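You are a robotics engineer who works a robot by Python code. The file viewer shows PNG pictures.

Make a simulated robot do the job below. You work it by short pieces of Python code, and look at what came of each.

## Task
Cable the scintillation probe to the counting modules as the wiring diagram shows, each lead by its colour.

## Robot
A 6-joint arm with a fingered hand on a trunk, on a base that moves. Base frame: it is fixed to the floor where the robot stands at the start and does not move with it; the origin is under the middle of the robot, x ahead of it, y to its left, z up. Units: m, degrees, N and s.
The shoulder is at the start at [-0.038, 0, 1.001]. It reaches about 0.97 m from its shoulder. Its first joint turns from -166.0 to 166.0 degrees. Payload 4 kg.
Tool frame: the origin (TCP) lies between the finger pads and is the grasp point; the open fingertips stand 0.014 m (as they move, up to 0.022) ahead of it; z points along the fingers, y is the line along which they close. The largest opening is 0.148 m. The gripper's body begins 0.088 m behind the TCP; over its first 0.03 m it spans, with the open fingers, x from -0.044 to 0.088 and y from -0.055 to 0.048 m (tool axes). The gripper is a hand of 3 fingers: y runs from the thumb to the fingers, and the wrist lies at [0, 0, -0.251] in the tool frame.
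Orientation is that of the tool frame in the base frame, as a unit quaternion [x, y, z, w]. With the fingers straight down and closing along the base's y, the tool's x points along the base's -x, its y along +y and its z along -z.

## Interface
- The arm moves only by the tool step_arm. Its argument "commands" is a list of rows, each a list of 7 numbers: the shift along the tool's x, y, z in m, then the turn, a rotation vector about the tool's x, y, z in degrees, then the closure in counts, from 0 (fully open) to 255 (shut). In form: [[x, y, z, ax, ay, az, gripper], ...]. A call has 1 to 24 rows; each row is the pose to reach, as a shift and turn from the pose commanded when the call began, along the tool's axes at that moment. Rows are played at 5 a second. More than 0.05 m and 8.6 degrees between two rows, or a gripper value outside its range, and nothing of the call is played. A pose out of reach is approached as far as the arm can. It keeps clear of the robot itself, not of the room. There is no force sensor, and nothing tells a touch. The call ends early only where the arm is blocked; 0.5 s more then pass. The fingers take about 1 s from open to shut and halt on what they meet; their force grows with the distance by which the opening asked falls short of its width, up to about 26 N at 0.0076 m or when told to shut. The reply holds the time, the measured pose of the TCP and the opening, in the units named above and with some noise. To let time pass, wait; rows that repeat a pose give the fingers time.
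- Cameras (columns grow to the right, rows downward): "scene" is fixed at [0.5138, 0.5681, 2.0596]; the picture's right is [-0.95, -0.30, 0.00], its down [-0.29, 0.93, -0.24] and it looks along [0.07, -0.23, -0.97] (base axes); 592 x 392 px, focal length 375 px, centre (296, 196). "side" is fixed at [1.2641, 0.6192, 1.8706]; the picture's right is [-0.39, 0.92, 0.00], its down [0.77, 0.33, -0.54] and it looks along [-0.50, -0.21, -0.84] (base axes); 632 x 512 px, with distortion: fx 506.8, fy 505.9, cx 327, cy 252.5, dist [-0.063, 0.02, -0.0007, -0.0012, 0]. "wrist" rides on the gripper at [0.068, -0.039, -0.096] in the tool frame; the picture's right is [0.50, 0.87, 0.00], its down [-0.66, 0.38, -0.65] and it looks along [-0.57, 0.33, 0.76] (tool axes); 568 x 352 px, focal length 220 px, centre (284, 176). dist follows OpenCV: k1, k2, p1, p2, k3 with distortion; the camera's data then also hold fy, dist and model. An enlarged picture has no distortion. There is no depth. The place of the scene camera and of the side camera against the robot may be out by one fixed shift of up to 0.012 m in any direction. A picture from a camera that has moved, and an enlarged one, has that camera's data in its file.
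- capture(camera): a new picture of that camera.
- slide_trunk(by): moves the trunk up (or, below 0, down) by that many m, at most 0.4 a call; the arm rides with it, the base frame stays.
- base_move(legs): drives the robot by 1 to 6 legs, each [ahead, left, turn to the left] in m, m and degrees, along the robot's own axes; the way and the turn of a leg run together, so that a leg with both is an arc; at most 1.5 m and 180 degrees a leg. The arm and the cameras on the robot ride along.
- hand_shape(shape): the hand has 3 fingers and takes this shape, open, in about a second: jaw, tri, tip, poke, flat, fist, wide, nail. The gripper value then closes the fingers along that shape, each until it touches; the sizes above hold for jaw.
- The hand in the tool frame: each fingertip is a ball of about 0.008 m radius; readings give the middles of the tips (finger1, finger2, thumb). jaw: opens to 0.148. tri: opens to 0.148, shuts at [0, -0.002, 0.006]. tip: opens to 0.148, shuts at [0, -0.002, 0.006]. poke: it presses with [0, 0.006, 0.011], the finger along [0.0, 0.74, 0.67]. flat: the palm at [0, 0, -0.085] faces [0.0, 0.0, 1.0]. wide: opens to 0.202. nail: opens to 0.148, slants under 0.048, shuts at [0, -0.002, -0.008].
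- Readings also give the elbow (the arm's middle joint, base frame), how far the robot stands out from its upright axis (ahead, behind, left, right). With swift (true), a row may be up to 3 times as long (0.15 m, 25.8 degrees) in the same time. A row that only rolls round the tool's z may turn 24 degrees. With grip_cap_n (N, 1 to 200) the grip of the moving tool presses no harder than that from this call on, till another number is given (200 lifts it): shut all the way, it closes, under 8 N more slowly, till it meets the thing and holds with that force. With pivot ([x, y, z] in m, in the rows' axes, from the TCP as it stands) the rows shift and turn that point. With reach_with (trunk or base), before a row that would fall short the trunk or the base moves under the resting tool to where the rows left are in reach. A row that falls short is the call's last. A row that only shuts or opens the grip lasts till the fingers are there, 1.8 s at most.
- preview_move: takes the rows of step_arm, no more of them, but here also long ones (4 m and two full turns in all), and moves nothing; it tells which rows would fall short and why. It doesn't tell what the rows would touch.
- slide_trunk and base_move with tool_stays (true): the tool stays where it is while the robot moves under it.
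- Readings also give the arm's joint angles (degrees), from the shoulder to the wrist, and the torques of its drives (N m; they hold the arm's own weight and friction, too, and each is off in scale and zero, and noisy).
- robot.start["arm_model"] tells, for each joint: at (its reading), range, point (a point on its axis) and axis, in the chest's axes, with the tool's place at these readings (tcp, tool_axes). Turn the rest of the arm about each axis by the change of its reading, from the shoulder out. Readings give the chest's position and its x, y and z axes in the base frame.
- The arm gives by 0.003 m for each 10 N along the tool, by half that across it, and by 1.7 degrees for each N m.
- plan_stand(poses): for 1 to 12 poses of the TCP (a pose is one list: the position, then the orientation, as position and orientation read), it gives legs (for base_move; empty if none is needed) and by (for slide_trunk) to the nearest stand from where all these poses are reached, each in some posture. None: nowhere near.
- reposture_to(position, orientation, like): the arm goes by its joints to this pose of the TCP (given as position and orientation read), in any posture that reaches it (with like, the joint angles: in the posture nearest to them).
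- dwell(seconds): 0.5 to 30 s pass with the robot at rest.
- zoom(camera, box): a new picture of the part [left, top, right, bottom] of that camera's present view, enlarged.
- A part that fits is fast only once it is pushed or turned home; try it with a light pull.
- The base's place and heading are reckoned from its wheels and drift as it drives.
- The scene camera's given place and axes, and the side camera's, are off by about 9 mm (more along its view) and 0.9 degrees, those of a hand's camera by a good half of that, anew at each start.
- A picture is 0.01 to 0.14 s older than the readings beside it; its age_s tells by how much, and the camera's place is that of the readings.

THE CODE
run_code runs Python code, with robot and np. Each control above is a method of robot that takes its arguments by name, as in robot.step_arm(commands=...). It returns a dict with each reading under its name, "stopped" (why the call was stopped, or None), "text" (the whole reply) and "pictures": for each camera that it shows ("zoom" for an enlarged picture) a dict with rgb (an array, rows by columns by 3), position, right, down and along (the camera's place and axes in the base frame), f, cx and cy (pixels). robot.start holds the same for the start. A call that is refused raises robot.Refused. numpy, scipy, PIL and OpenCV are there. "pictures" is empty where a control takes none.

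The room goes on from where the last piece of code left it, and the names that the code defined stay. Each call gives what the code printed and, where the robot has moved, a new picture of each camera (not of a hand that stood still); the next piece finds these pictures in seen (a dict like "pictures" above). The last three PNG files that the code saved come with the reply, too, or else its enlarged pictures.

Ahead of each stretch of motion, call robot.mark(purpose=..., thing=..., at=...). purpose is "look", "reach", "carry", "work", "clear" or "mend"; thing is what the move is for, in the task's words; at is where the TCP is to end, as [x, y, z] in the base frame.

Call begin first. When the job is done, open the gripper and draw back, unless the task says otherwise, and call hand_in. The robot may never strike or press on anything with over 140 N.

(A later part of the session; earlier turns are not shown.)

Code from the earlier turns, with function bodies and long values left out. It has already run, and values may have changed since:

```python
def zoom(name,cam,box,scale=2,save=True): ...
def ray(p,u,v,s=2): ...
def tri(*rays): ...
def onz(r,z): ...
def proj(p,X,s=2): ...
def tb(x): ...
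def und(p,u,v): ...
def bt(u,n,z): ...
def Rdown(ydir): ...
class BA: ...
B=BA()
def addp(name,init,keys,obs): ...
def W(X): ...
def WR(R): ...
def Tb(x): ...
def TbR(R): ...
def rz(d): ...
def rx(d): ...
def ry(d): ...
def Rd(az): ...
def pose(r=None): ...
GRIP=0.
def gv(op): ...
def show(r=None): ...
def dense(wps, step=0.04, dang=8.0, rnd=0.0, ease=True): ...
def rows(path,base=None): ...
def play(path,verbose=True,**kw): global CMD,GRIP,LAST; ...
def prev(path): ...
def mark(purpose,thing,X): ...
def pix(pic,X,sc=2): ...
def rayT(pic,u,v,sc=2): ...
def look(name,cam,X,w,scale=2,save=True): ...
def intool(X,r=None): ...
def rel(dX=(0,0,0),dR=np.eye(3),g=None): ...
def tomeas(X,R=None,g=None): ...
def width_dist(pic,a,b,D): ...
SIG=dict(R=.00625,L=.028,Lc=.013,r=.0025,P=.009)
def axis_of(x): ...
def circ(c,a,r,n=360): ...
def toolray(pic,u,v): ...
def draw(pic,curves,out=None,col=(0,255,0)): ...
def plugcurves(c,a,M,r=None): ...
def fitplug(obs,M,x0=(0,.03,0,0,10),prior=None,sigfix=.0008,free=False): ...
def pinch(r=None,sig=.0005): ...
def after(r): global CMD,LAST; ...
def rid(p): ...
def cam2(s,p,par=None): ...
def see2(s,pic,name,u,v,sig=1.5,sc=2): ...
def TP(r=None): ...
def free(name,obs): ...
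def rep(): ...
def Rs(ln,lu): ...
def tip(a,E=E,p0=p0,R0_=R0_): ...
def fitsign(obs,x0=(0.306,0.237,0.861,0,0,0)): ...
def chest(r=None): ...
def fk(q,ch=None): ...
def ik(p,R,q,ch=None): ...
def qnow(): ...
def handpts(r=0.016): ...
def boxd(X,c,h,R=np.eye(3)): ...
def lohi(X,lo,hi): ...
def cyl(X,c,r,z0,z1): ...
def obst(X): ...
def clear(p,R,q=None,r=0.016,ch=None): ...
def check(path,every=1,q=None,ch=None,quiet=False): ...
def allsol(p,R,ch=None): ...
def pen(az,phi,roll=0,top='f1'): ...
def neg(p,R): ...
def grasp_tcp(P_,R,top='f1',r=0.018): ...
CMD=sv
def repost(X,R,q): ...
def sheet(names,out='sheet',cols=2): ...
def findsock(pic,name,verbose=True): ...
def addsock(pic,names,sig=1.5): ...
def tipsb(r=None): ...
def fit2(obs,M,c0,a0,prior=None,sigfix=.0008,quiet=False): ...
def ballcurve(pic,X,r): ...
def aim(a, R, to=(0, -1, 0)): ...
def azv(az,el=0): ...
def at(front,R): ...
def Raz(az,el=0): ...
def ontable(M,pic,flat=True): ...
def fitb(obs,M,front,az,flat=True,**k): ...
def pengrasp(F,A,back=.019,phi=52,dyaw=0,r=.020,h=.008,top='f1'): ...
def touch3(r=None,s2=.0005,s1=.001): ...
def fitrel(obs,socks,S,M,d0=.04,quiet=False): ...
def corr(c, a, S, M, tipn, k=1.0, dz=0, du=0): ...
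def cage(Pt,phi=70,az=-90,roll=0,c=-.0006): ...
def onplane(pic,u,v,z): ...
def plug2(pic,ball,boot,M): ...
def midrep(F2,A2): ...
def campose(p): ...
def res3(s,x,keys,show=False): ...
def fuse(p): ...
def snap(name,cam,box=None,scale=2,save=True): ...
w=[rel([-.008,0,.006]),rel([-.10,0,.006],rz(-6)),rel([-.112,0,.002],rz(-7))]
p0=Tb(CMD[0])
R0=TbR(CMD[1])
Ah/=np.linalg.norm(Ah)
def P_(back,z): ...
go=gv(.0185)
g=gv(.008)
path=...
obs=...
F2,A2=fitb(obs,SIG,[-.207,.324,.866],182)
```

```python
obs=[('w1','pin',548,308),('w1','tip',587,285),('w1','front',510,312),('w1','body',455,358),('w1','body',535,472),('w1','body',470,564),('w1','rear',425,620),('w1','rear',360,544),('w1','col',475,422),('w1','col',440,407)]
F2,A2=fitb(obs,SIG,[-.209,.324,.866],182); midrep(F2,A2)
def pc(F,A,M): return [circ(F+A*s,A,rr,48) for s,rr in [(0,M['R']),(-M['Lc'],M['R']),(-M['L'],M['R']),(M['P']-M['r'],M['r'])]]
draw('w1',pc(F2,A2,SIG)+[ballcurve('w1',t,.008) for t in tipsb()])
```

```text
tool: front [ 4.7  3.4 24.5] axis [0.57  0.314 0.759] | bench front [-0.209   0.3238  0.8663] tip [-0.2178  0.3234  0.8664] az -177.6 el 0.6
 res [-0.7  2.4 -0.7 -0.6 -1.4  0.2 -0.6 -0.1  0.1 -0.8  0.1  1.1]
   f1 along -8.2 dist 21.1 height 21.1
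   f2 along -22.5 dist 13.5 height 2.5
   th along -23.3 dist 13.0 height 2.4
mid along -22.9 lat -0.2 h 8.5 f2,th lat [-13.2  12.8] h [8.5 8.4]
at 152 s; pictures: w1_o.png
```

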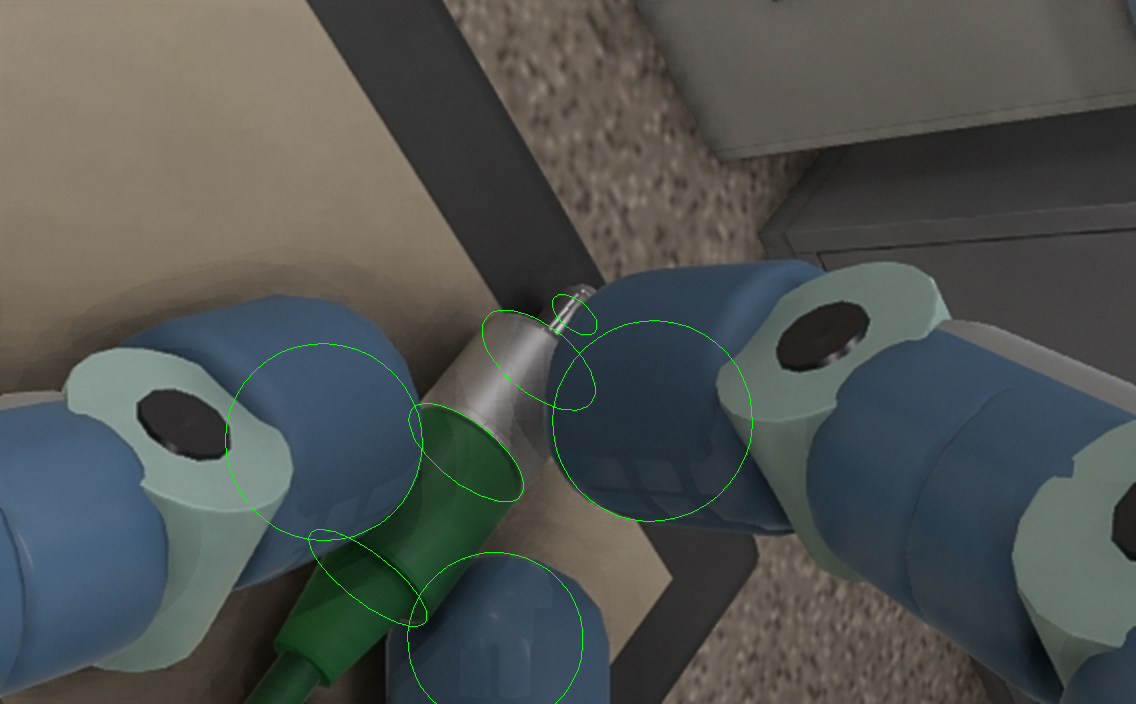

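```python
g=gv(.008); d=Ah*.001
path=[rel(d,g=g),rel(d+[0,0,-.001],g=g),rel(d+[0,0,-.001],g=g)]+[rel(d+[0,0,z],g=g) for z in (.002,.005,.009,.015,.022)]
play(path)
p=snap('w1','wrist',[214,86,374,186]); print(tipsb())
p=look('c1','scene',np.array([-.2,.32,.88]),66)
```

```text
t 154.4 stopped None TCP [-0.1884  0.3254  0.8963] z [-0.7635 -0.0212 -0.6455] yaz 112.1 w 0.0141
  cmd-meas mm [0.4264 0.3138 2.2   ] deg [-0.1181  0.2014 -0.3832]
  tips [[0.0082, 0.0052, 0.0048], [-0.012, 0.007, 0.0058], [-0.0007, -0.0141, 0.0052]] q [33.5, 41.0, 0.0, 121.9, 65.5, -40.9, 46.8] tau [0.84, -20.77, -0.34, -2.97, 0.09, -0.59, -0.01]
[[-0.198   0.3261  0.9007]
 [-0.1884  0.3381  0.8874]
 [-0.1868  0.3142  0.8871]]
at 154 s; pictures: scene, wrist, side, w1.png, c1.png
```

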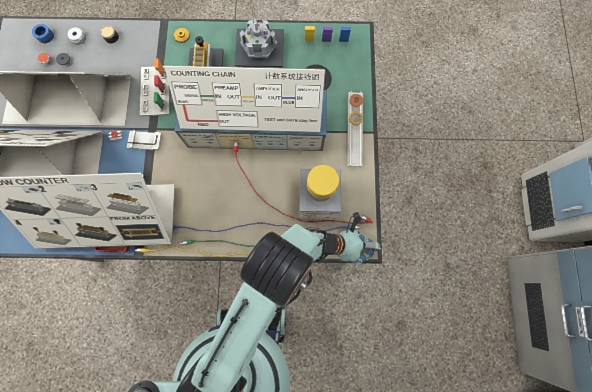

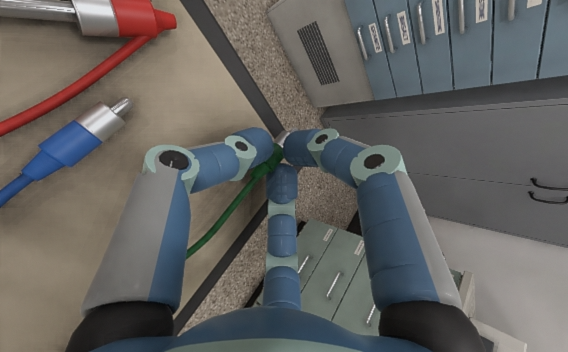

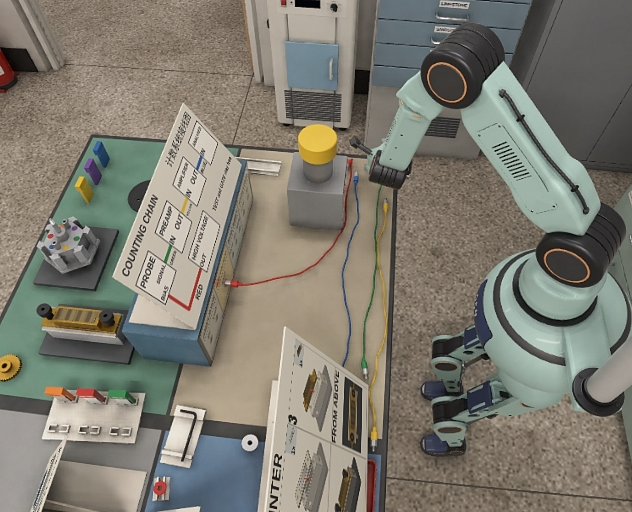

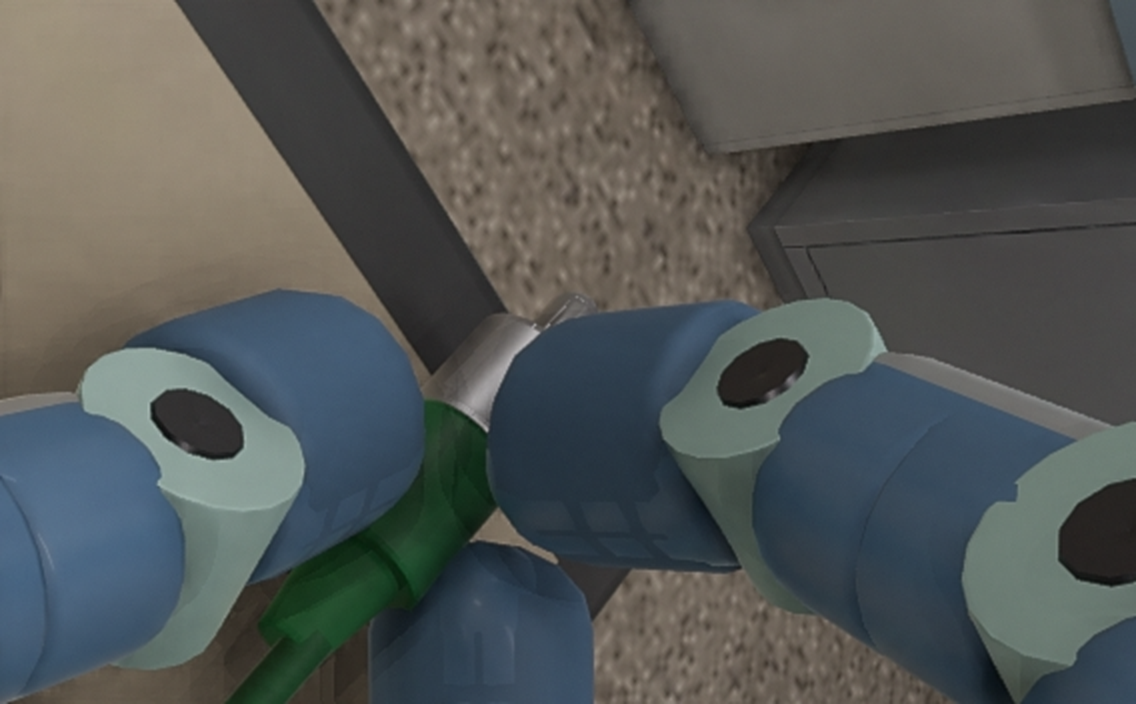

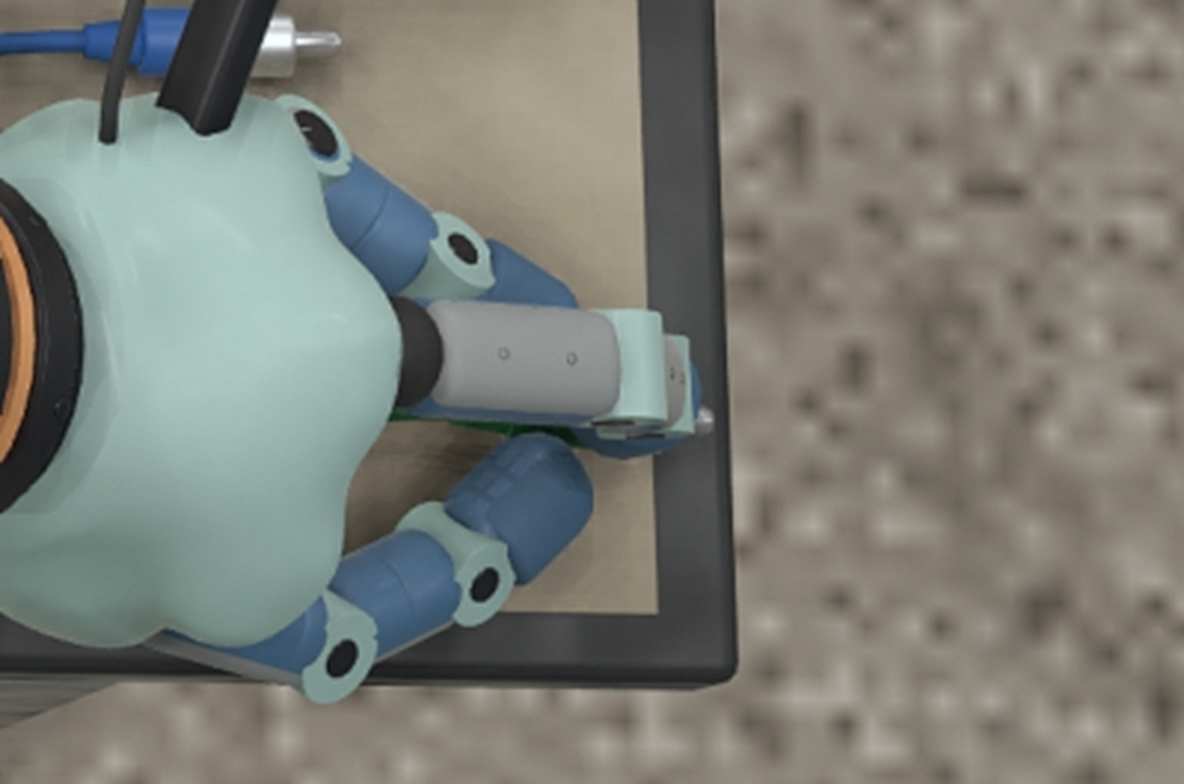

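```python
obs=[('w1','pin',545,311),('w1','tip',580,292),('w1','front',500,313),('w1','body',450,356),('w1','body',485,522),('w1','body',440,577),('w1','rear',408,608),('w1','rear',355,540),('w1','col',460,410),('w1','col',432,400),('c1','tip',714,420)]
p,R=TP(); c,a=fit2(obs,SIG,[.0047,.0034,.0245],[.57,.31,.76],touch3(s1=0))
p,R=TP(); draw('w1',pc(p+R@c,R@a,SIG))
PC,PA=c,a; R0=TbR(CMD[1]); S=B.X('pre in'); RI=aim(PA,R0)
def Raz(az,el=0): return aim(PA,R0,azv(az,el))
wps=[(at([-.15,.345,.93],Raz(-170,-4)),Raz(-170,-4),GRIP),(at([-.02,.33,.95],Raz(-160,-12)),Raz(-160,-12),GRIP),(at([.10,.24,.95],Raz(-135,-18)),Raz(-135,-18),GRIP),(at([.135,.12,.93],Raz(-108,-6)),Raz(-108,-6),GRIP),(at(S+[0,.017,0],RI),RI,GRIP)]
path=dense(wps,step=.03,dang=7,rnd=1.5); q=check(path,2)
```

```text
tool: front [ 4.1  3.4 25.1] axis [0.563 0.366 0.74 ] | bench front [-0.2107  0.3263  0.8842] tip [-0.2195  0.3264  0.8845] az 179.7 el 2.0
 res [ 0.3  0.5 -1.2 -0.2 -0.6  0.3 -0.2 -0.3  1.2 -0.2 -0.2  0.5  0.   0.3  0.1]
   f1 along -12.1 dist 16.9 height 16.9
   f2 along -22.0 dist 12.6 height 4.0
   th along -23.9 dist 12.5 height 3.8
0 [-0.177  0.33   0.907] [ 33.  38. 125.  64. -40.  47.] dq 3 
2 [-0.129  0.344  0.939] [ 33.  28. 135.  58. -34.  47.] dq 5 
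4 [-0.071  0.343  0.955] [ 28.  21. 141.  60. -30.  44.] dq 3 
6 [-0.013  0.334  0.964] [ 21.  15. 144.  68. -27.  37.] dq 4 
8 [0.039 0.306 0.968] [ 14.  13. 143.  74. -23.  29.] dq 4 
10 [0.086 0.27  0.969] [  9.  14. 140.  78. -19.  20.] dq 5 
12 [0.119 0.222 0.963] [  6.  17. 137.  60. -17.  29.] dq 13 
14 [0.134 0.169 0.951] [  6.  23. 133.  28. -21.  49.] dq 15 
16 [0.139 0.111 0.94 ] [  9.  29. 126.   3. -25.  61.] dq 12 
18 [0.136 0.052 0.929] [ 12.  36. 116. -21. -26.  72.] dq 12 
19 [0.136 0.039 0.927] [ 13.  38. 113. -26. -26.  75.] dq 5 
rows 20 max dq 17 {'table': (29, 'f150', 0), 'bin': (17, 'f30', 19), 'diag': (35, 'f30', 19), 'probe': (26, 'cam', 0), 'sign': (207, 'cam', 15)}
at 154 s; pictures: w1_o.png
```

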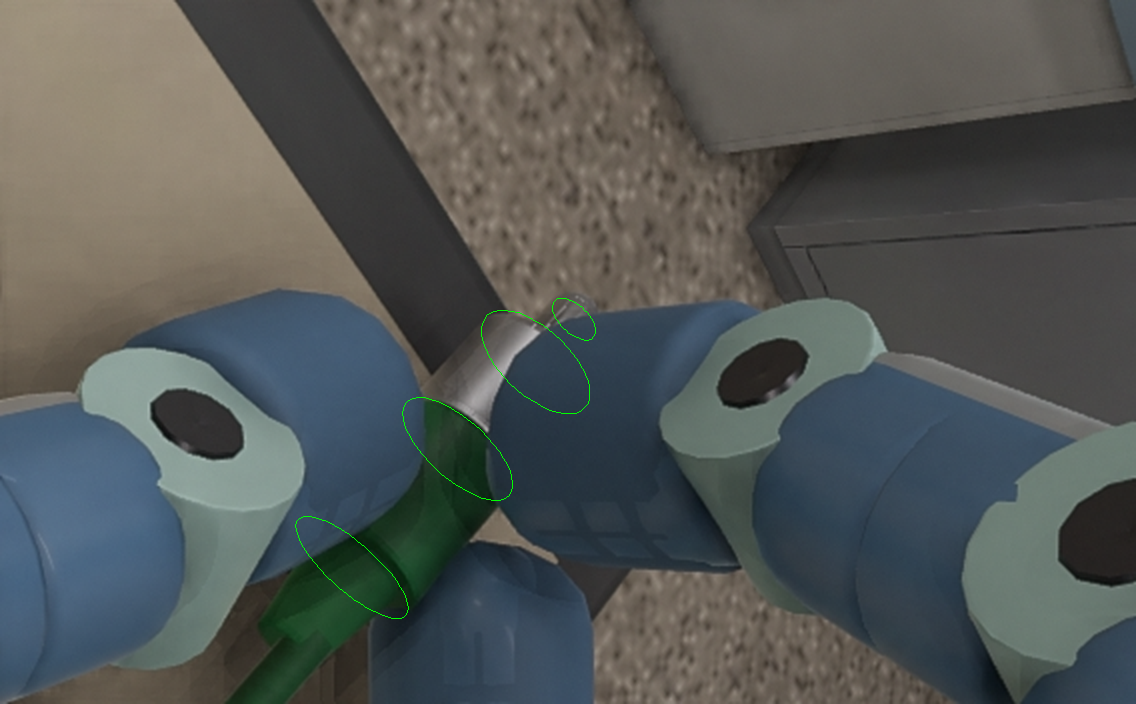

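```python
wps=[(at([-.165,.34,.94],Raz(-174,-6)),Raz(-174,-6),GRIP),(at([-.02,.325,.965],Raz(-162,-17)),Raz(-162,-17),GRIP),(at([.10,.23,.96],Raz(-135,-18)),Raz(-135,-18),GRIP),(at([.135,.12,.93],Raz(-108,-6)),Raz(-108,-6),GRIP),(at(S+[0,.018,.001],RI),RI,GRIP)]
path=dense(wps,step=.028,dang=7,rnd=1.5); q=check(path,5)
mark('carry','green lead',at(S,RI))
play(path)
p=snap('w1','wrist',[224,86,384,186])
p=look('s1','side',S+[0,.02,0],56)
p=look('c1','scene',S+[0,.02,0],60)
```

```text
0 [-0.18   0.329  0.909] [ 34.  38. 124.  66. -39.  45.] dq 3 
5 [-0.066  0.336  0.971] [ 28.  17. 137.  80. -24.  25.] dq 5 
10 [0.055 0.285 0.981] [ 13.  11. 139.  92. -19.   8.] dq 3 
15 [0.129 0.182 0.959] [  6.  21. 134.  39. -19.  41.] dq 19 
20 [0.136 0.052 0.93 ] [ 12.  36. 116. -21. -26.  73.] dq 11 
21 [0.136 0.04  0.928] [ 13.  38. 114. -26. -26.  75.] dq 5 
rows 22 max dq 19 {'table': (31, 'f150', 0), 'bin': (18, 'f30', 21), 'diag': (36, 'f30', 21), 'probe': (25, 'f30', 11), 'sign': (208, 'cam', 16)}
t 159.3 stopped None TCP [0.137  0.0375 0.9276] z [ 0.0349 -0.737  -0.6749] yaz -156.5 w 0.0104
  cmd-meas mm [-1.2903  2.6084  0.0404] deg [-0.2769  0.3896 -0.2393]
  tips [[0.0066, 0.0034, 0.0024], [-0.0109, 0.0081, 0.0062], [-0.0007, -0.0115, 0.0055]] q [13.1, 37.9, 0.0, 113.3, -27.5, -26.1, 76.5] tau [-0.25, -23.06, -0.25, -3.81, 0.41, -0.61, 0.07]
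at 159 s; pictures: scene, wrist, side, w1.png, s1.png, c1.png
```

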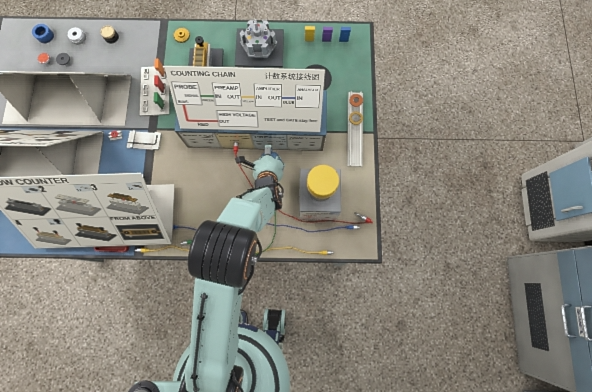

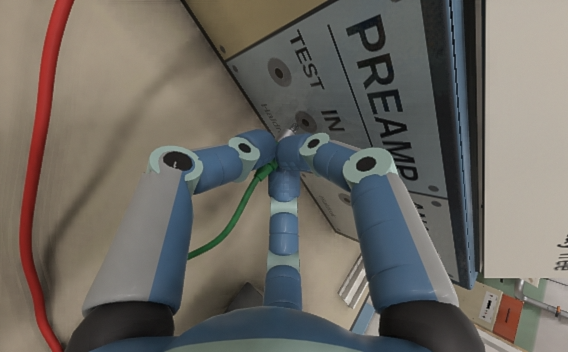

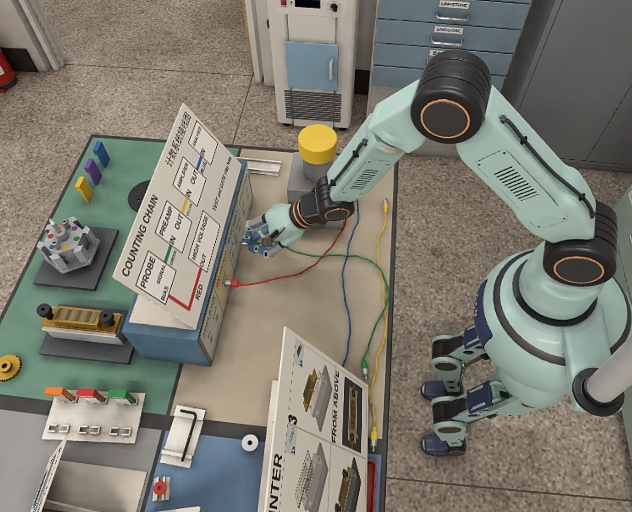

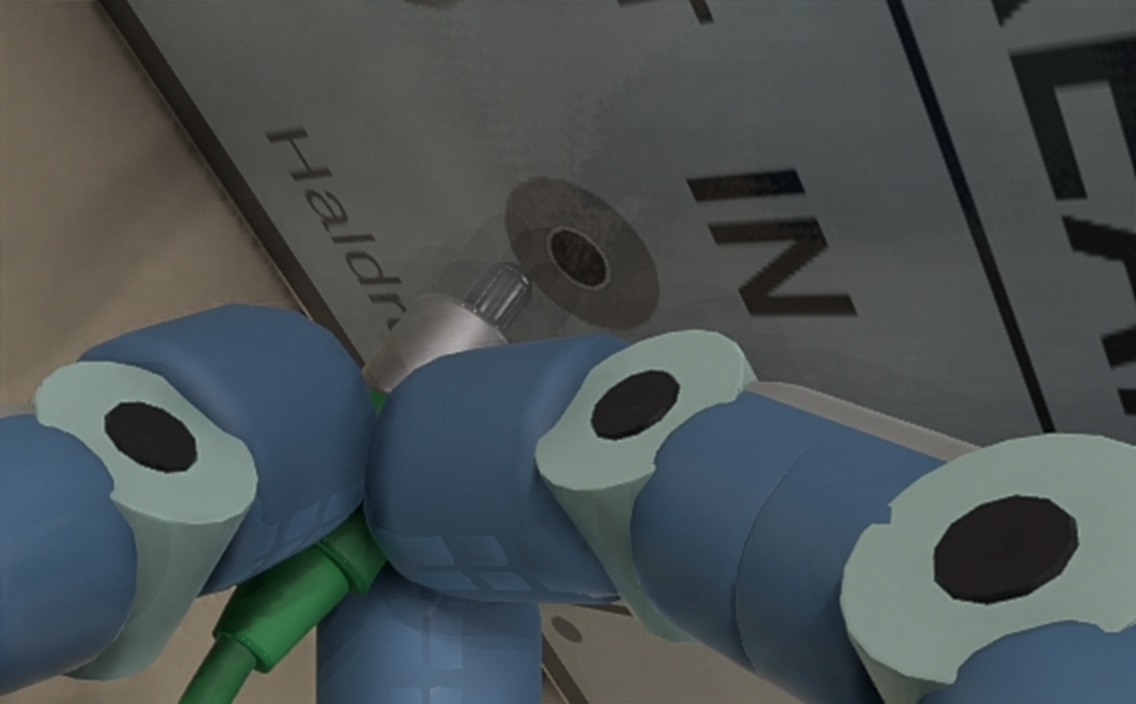

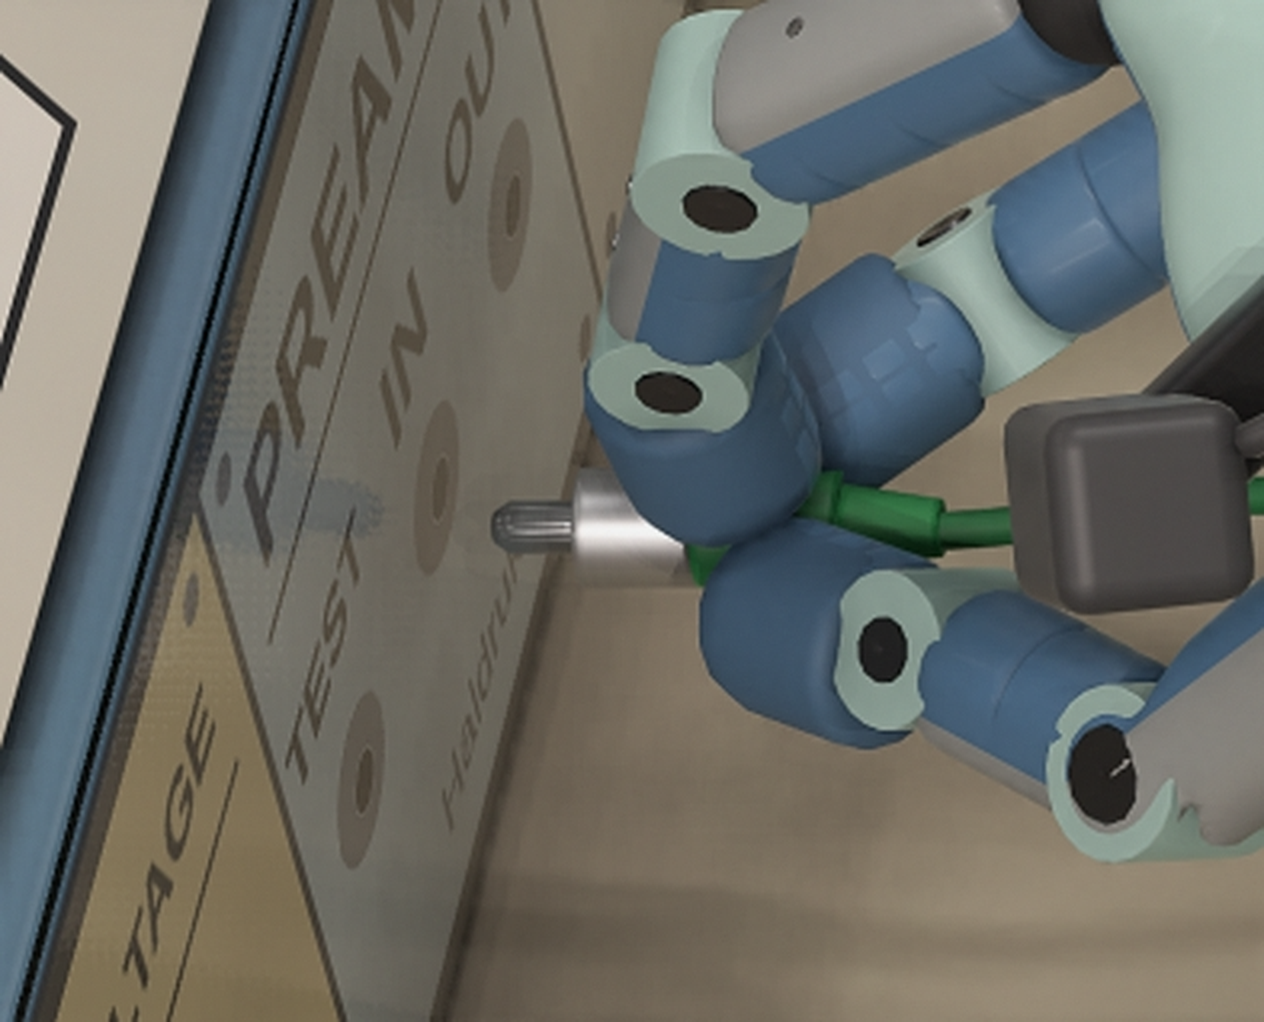

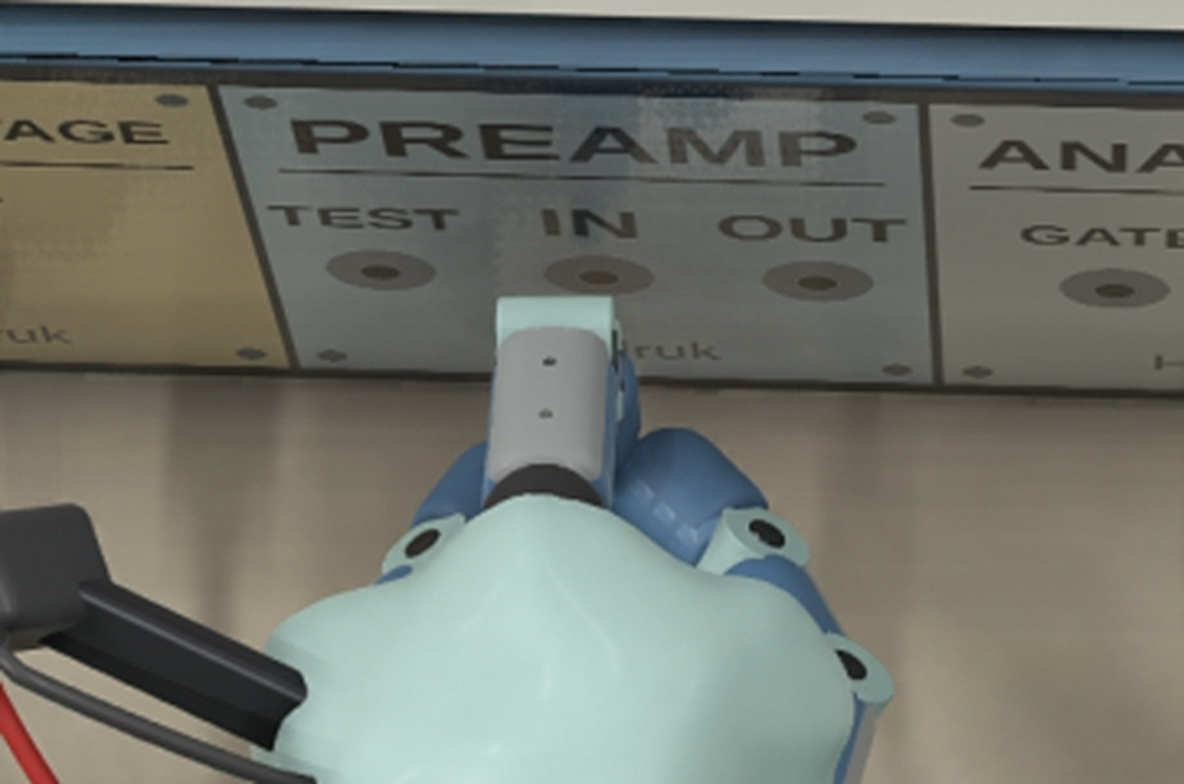

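```python
obs=[('w1','tip',516,262),('w1','pin',470,290),('w1','pin',520,317),('w1','front',432,294),('w1','front',490,320),('w1','body',385,338),('w1','rear',358,594),('w1','rear',330,547),('w1','body',380,568),('w1','boot',243,648),('w1','col',375,391),
('s1','ball',516,527),('s1','pin',550,501),('s1','pin',550,553),('s1','front',574,525),('s1','body',600,468),('s1','body',620,588),('s1','body',680,587),('s1','col',688,555),('s1','rear',834,495),('s1','body',825,472),('s1','boot',940,528)]
c,a=fitrel(obs,{'w1':(579,258),'s1':(440,488)},S,SIG,d0=.015)
for k in('w1','s1'): draw(k,pc(S+c,a,SIG))
```

```text
rel front [ 1.8 14.4 -2.2] tip [ 2.8  5.6 -2.1] az -83.4 el 0.9 sd [0.3 0.3 0.5 0.7 1. ] offs {'w1': array([ 0.2,  0.9, -0.8]), 's1': array([ 0.5, -0.6, -0.2])}
 res [ 2.   0.9  0.9 -1.2 -1.   0.4 -1.8  2.8 -1.9  0.4  0.6 -0.9  0.1  0.1 -0.  -0.   0.9  0.4 -2.1 -0.4 -0.5 -1.2 -0.2  1.8 -1.1  0.9  0.5 -1. ]
 tool [ 3.8  2.8 28.6] [0.631 0.277 0.725]
   f1 along -17.1 dist 20.1 height 20.0;   f2 along -24.1 dist 13.0 height 8.0;   th along -23.6 dist 14.3 height 7.9;
at 159 s; pictures: w1_o.png, s1_o.png
```

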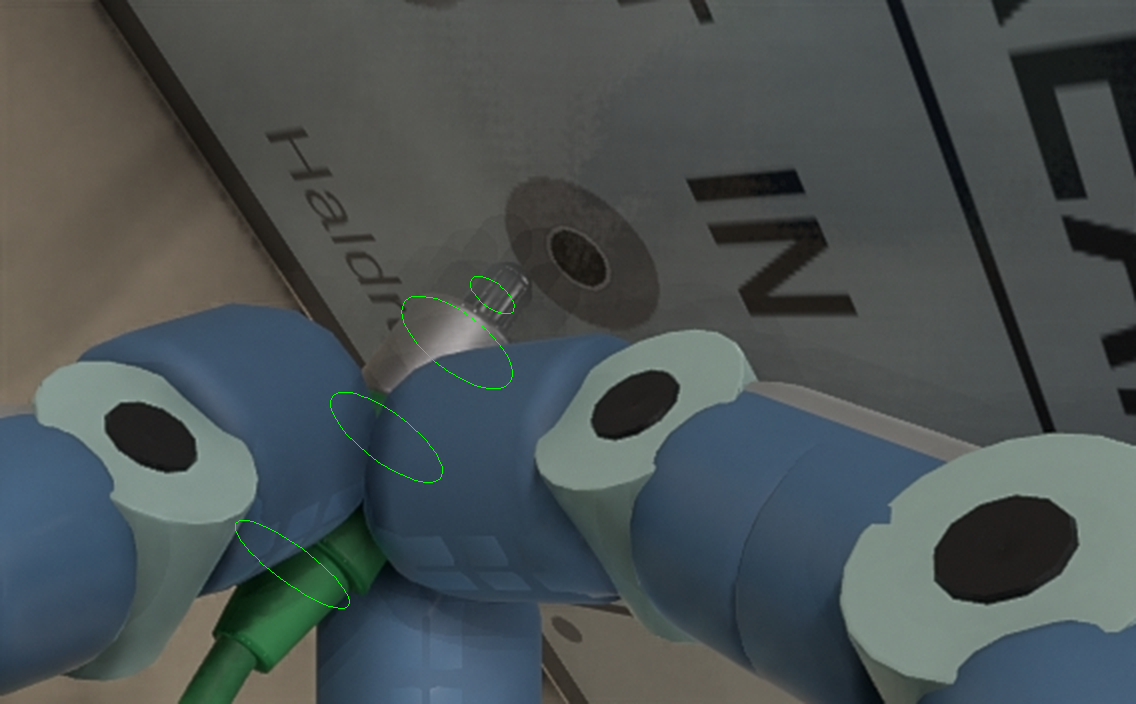

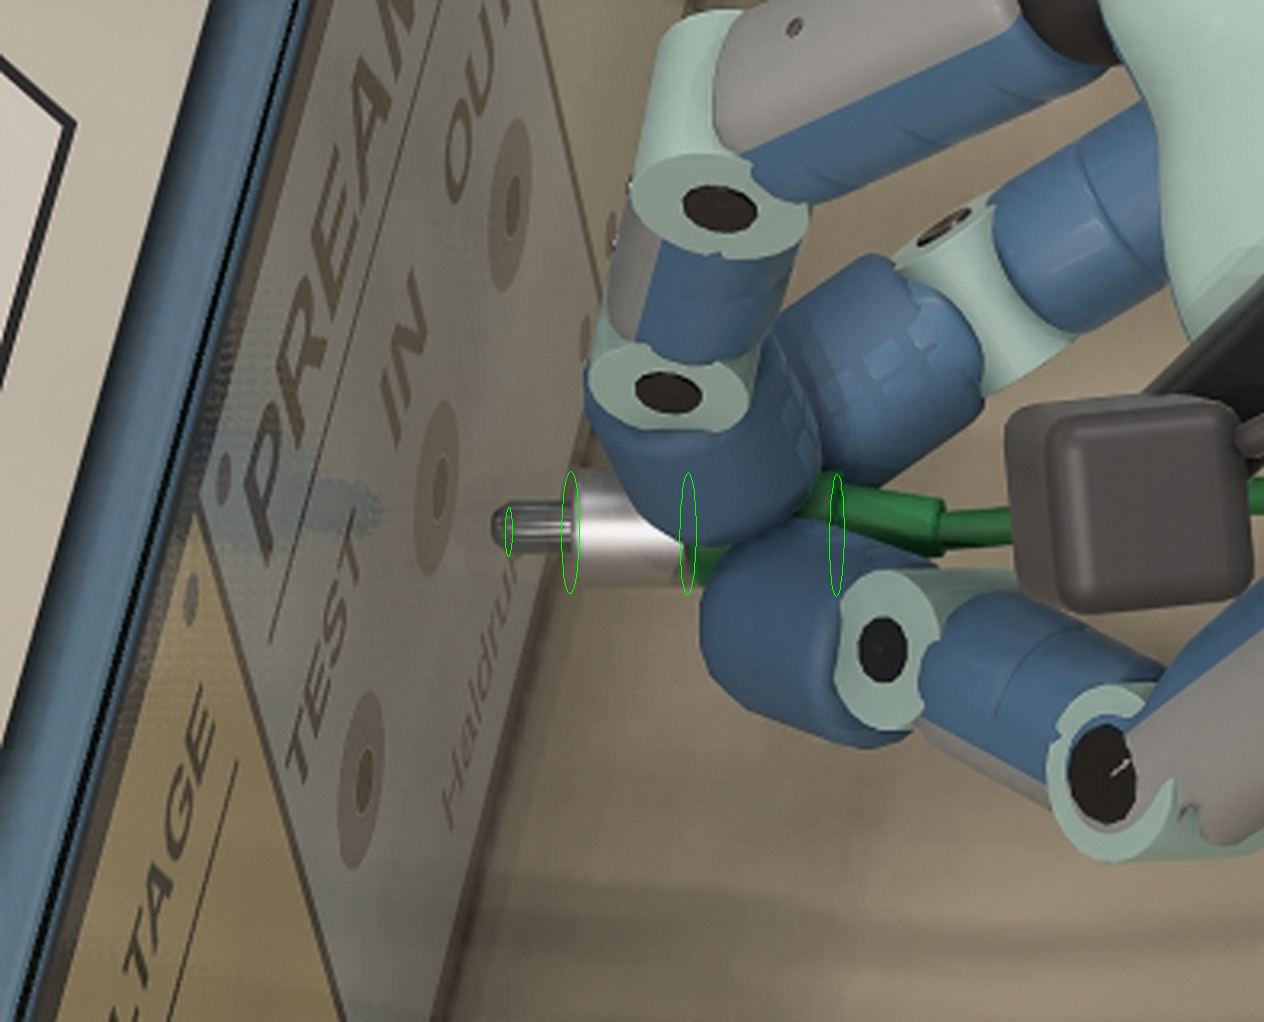

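```python
w=corr(c,a,S,SIG,.0012,dz=.0004)
mark('work','green lead',w[0]+[0,-.01,0])
play([w])
p=snap('w1','wrist',[224,86,384,186])
p=look('s1','side',S+[0,.02,0],56)
```

```text
t 159.9 stopped None TCP [0.139  0.0343 0.9306] z [-0.0486 -0.7257 -0.6862] yaz -162.7 w 0.0102
  cmd-meas mm [-2.3203  1.1263  0.031 ] deg [-0.1832  0.4321 -0.2672]
  tips [[0.0069, 0.0035, 0.0036], [-0.0122, 0.0067, 0.0066], [-0.0007, -0.0115, 0.0055]] q [10.3, 37.1, 0.0, 112.9, -12.4, -22.7, 69.1] tau [-0.46, -22.69, -0.27, -4.01, 0.3, -0.54, 0.05]
at 160 s; pictures: scene, wrist, side, w1.png, s1.png
```

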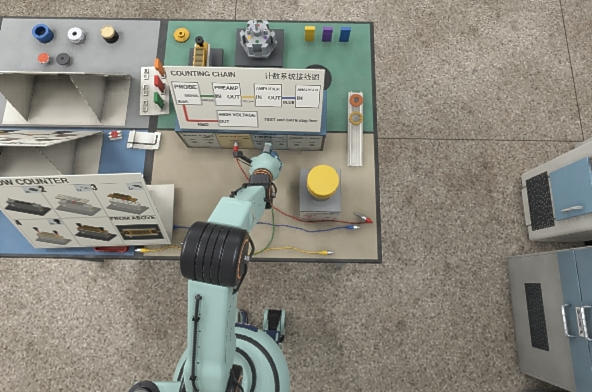

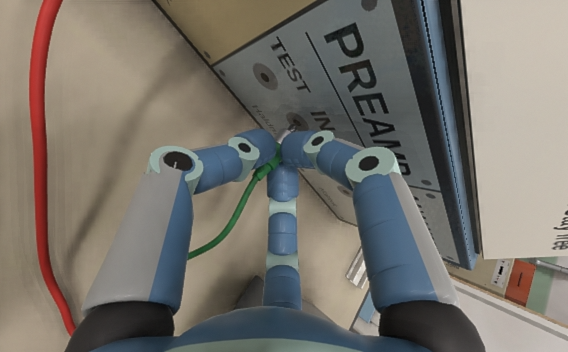

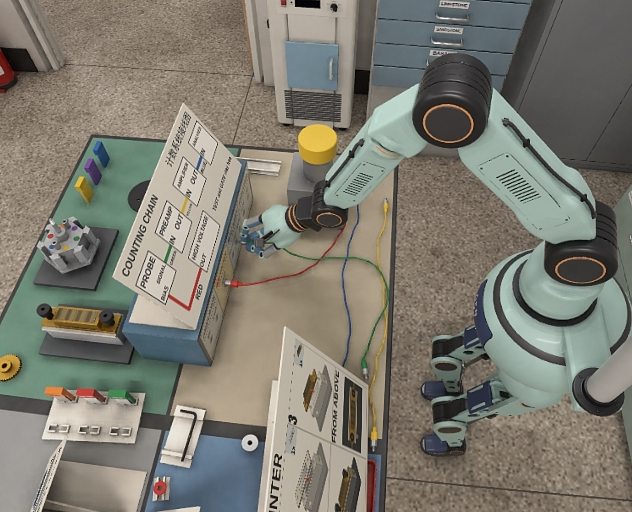

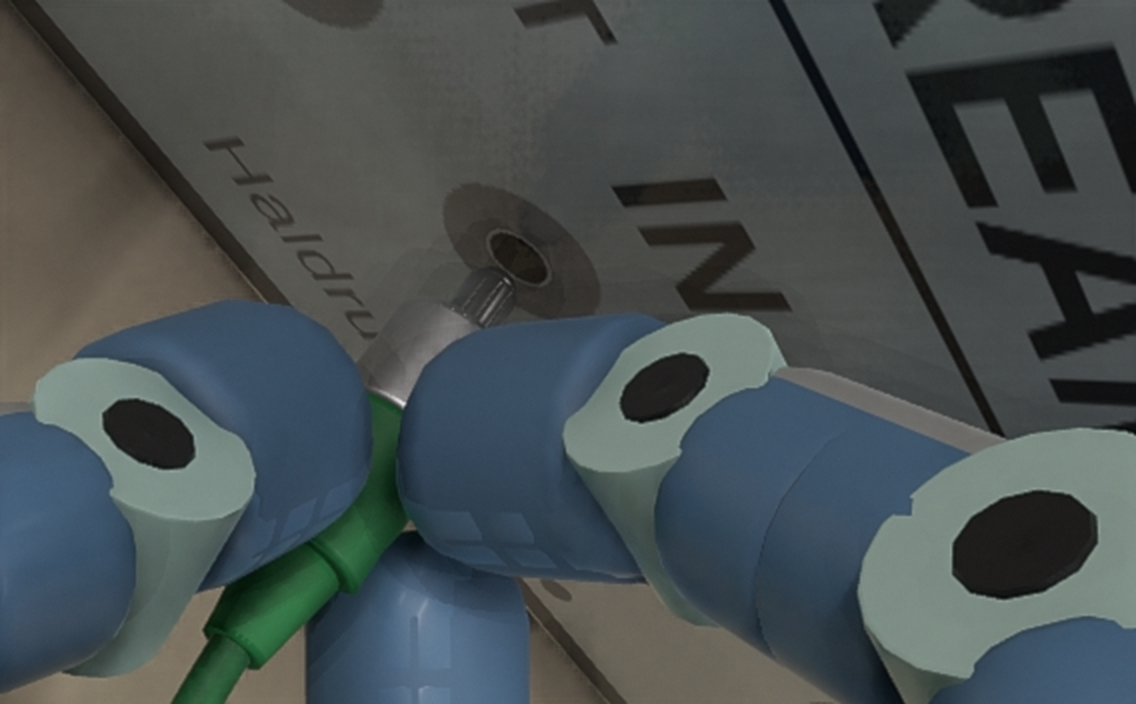

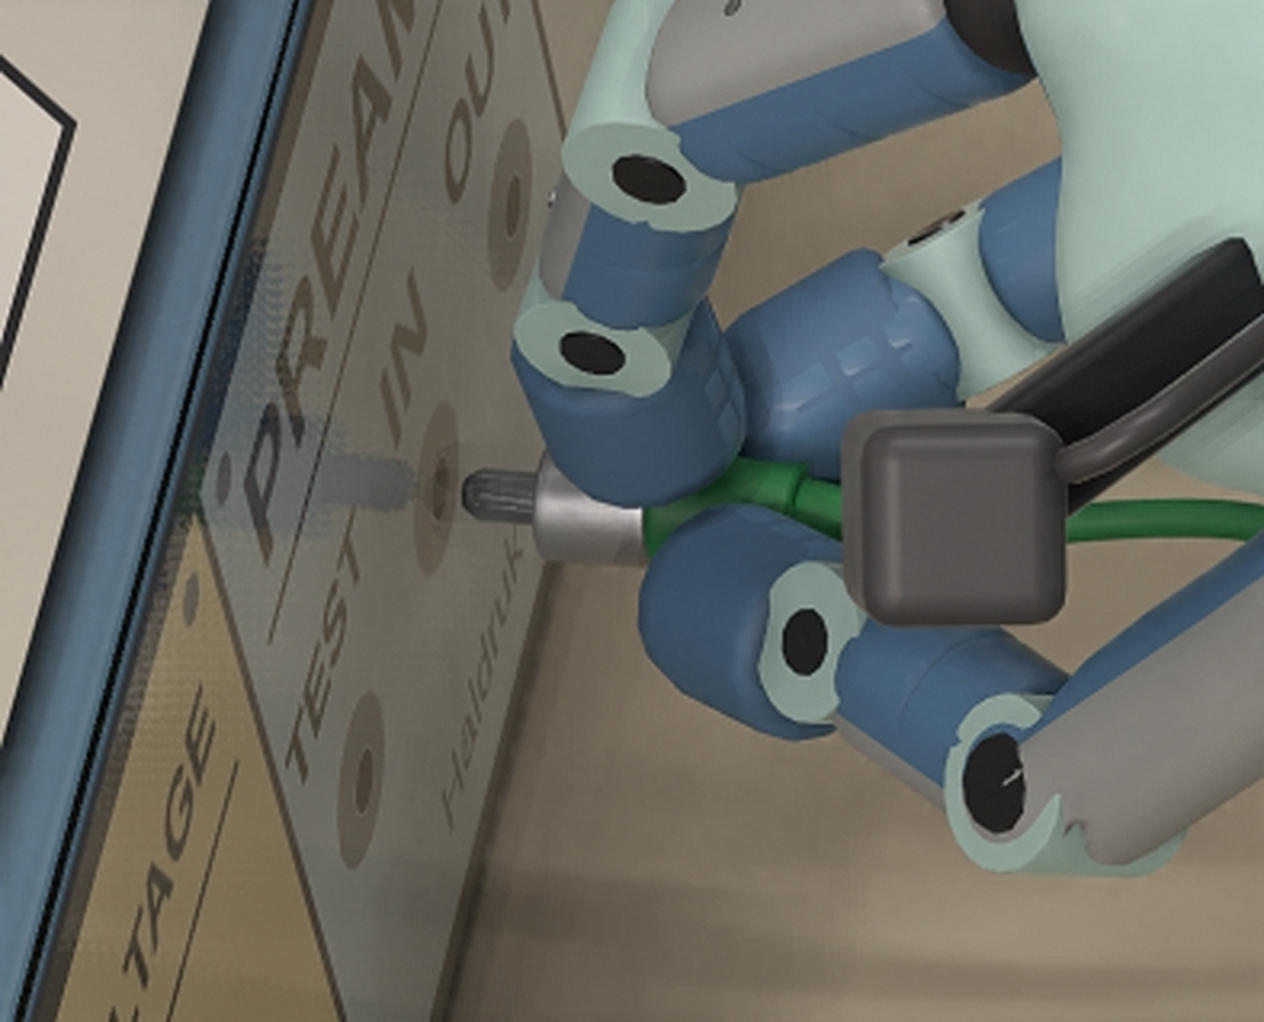

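```python
obs=[('w1','tip',499,265),('w1','pin',457,294),('w1','pin',505,315),('w1','front',420,299),('w1','front',470,318),('w1','body',375,342),('w1','rear',348,594),('w1','rear',320,547),('w1','body',385,555),('w1','boot',233,646),('w1','col',385,396),
('s1','ball',487,494),('s1','pin',515,471),('s1','pin',515,523),('s1','front',534,510),('s1','body',570,562),('s1','body',630,566),('s1','col',643,525),('s1','rear',798,490),('s1','body',780,461)]
c,a=fitrel(obs,{'w1':(519,258),'s1':(440,488)},S,SIG,d0=.012)
```

```text
rel front [-0.3 11.  -0.6] tip [-0.4  2.2 -0.9] az -91.0 el -2.2 sd [0.4 0.3 0.7 0.6 0.9] offs {'w1': array([-0.4,  0.4, -0. ]), 's1': array([ 0.5, -0.6, -0.2])}
 res [ 2.8  0.5 -0.9 -2.1 -1.6 -0.9 -2.3  1.3  0.6  0.3  0.5 -0.5  1.7  0.1  0.1 -0.1  0.5  0.7 -1.5 -0.4 -1.1  0.8 -0.3 -0.6]
 tool [ 2.7  3.2 29.6] [0.597 0.28  0.752]
   f1 along -17.0 dist 20.2 height 20.0;   f2 along -25.2 dist 11.3 height 6.7;   th along -24.3 dist 14.9 height 8.2;
at 160 s; pictures: none, as the robot has not moved
```

```python
p=snap('w2','wrist',[264,106,324,143])
p=look('c1','scene',S+[0,.01,0],44)
def tiprel(tips,socks,S):
    A_=np.zeros((3,3));b=np.zeros(3)
    for pic,uv in tips.items():
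        o,d=rayT(pic,*socks[pic]); w=S-o; off=w-d*(w@d); o,d=rayT(pic,*uv); o=o+off-S
        M_=np.eye(3)-np.outer(d,d); A_+=M_; b+=M_@o
    x=np.linalg.solve(A_,b); print('ball rel',(x*1000).round(1),'sd',np.sqrt(np.diag(np.linalg.inv(A_))).round(1)); return x
tiprel({'w1':(490,289),'s1':(487,494)},{'w1':(519,258),'s1':(440,488)},S)
```

```text
ball rel [0.9 5.2 0.9] sd [2.8 2.  4.3]
at 160 s; pictures: w2.png, c1.png
```

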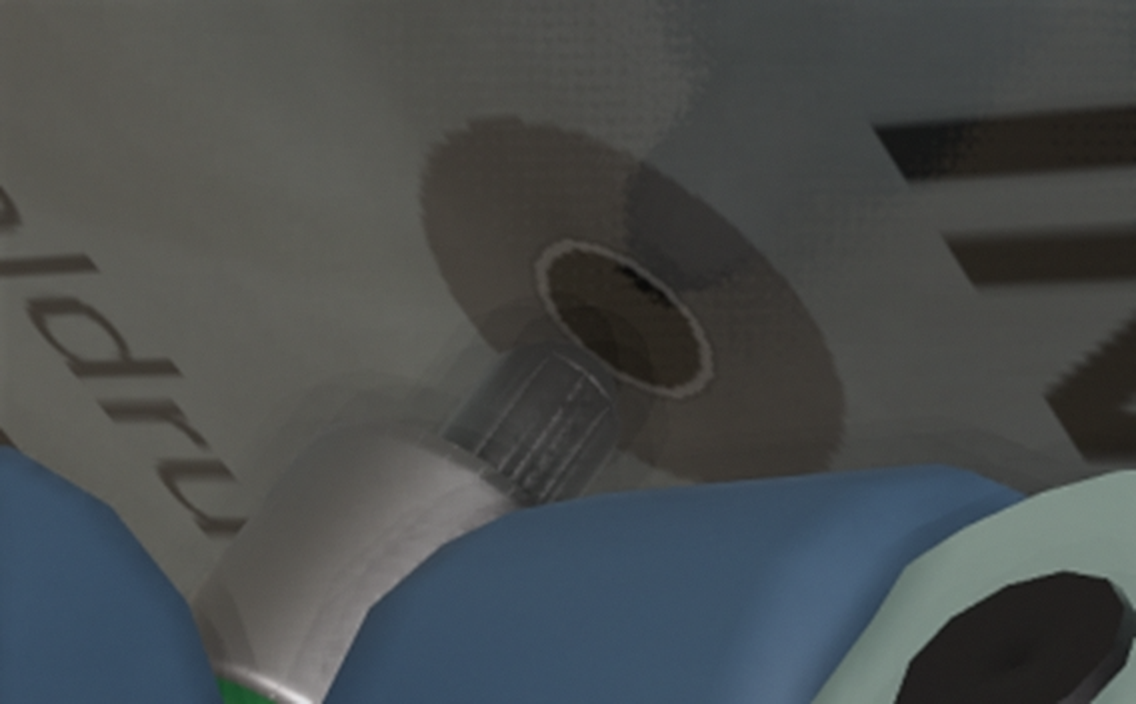

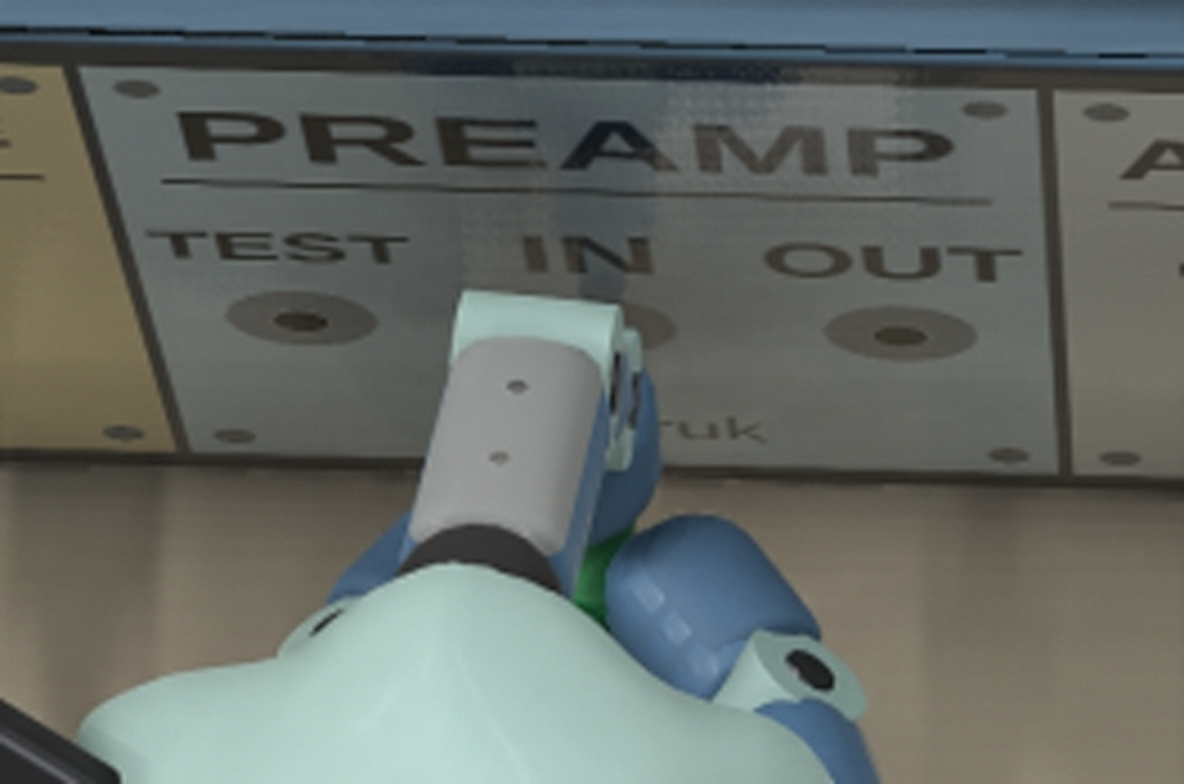

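```python
obs2=obs+[('c1','body',635,530),('c1','body',635,530),('w2','pin',470,398),('w2','pin',600,470),('w2','tip',565,344)]
c,a=fitrel(obs2,{'w1':(519,258),'s1':(440,488),'c1':(601,328.5),'w2':(624,318)},S,dict(SIG,P=.0092),d0=.012)
```

```text
rel front [ 0.5 11.7  0.6] tip [ 0.2  2.6 -0. ] az -92.0 el -3.6 sd [0.2 0.2 0.3 0.4 0.6] offs {'w1': array([-0.4,  0.4, -0. ]), 's1': array([ 0.5, -0.6, -0.2]), 'c1': array([ 0.1, -0.4,  0.2]), 'w2': array([-0.4,  0.4, -0. ])}
 res [ 1.6  0.4 -1.  -2.4 -2.2 -1.3 -2.4  0.6  0.3  0.5  0.7 -0.9  0.9 -0.1  0.4 -0.   0.3  0.9 -0.6 -0.3 -0.9  1.5 -0.  -0.7 -0.4 -0.4  0.4  0.9  0.1]
 tool [ 3.3  2.8 28.2] [0.573 0.286 0.768]
   f1 along -16.7 dist 18.5 height 18.4;   f2 along -24.4 dist 11.4 height 4.9;   th along -23.8 dist 13.0 height 6.5;
at 160 s; pictures: none, as the robot has not moved
```

```python
w=corr(c,a,S,dict(SIG,P=.0092),.0026,k=.7)
path=[(w[0]+[0,-d,0],w[1],w[2]) for d in (.002,.005,.008,.011,.013)]
play(path)
p=snap('w1','wrist',[224,86,384,186])
p=look('s1','side',S+[0,.02,0],56)
```

```text
t 161.4 stopped None TCP [0.1366 0.0219 0.9271] z [-0.0351 -0.7543 -0.6556] yaz -162.5 w 0.0087
  cmd-meas mm [-0.887   1.2631  2.0975] deg [-0.3238  0.394   0.0607]
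  tips [[0.0102, 0.0057, 0.0063], [-0.0101, 0.006, 0.0066], [-0.0005, -0.0116, 0.0061]] q [10.8, 39.2, 0.0, 111.4, -14.3, -25.8, 69.9] tau [-0.47, -22.75, -0.31, -3.87, 0.39, -0.61, 0.01]
at 162 s; pictures: scene, wrist, side, w1.png, s1.png
```

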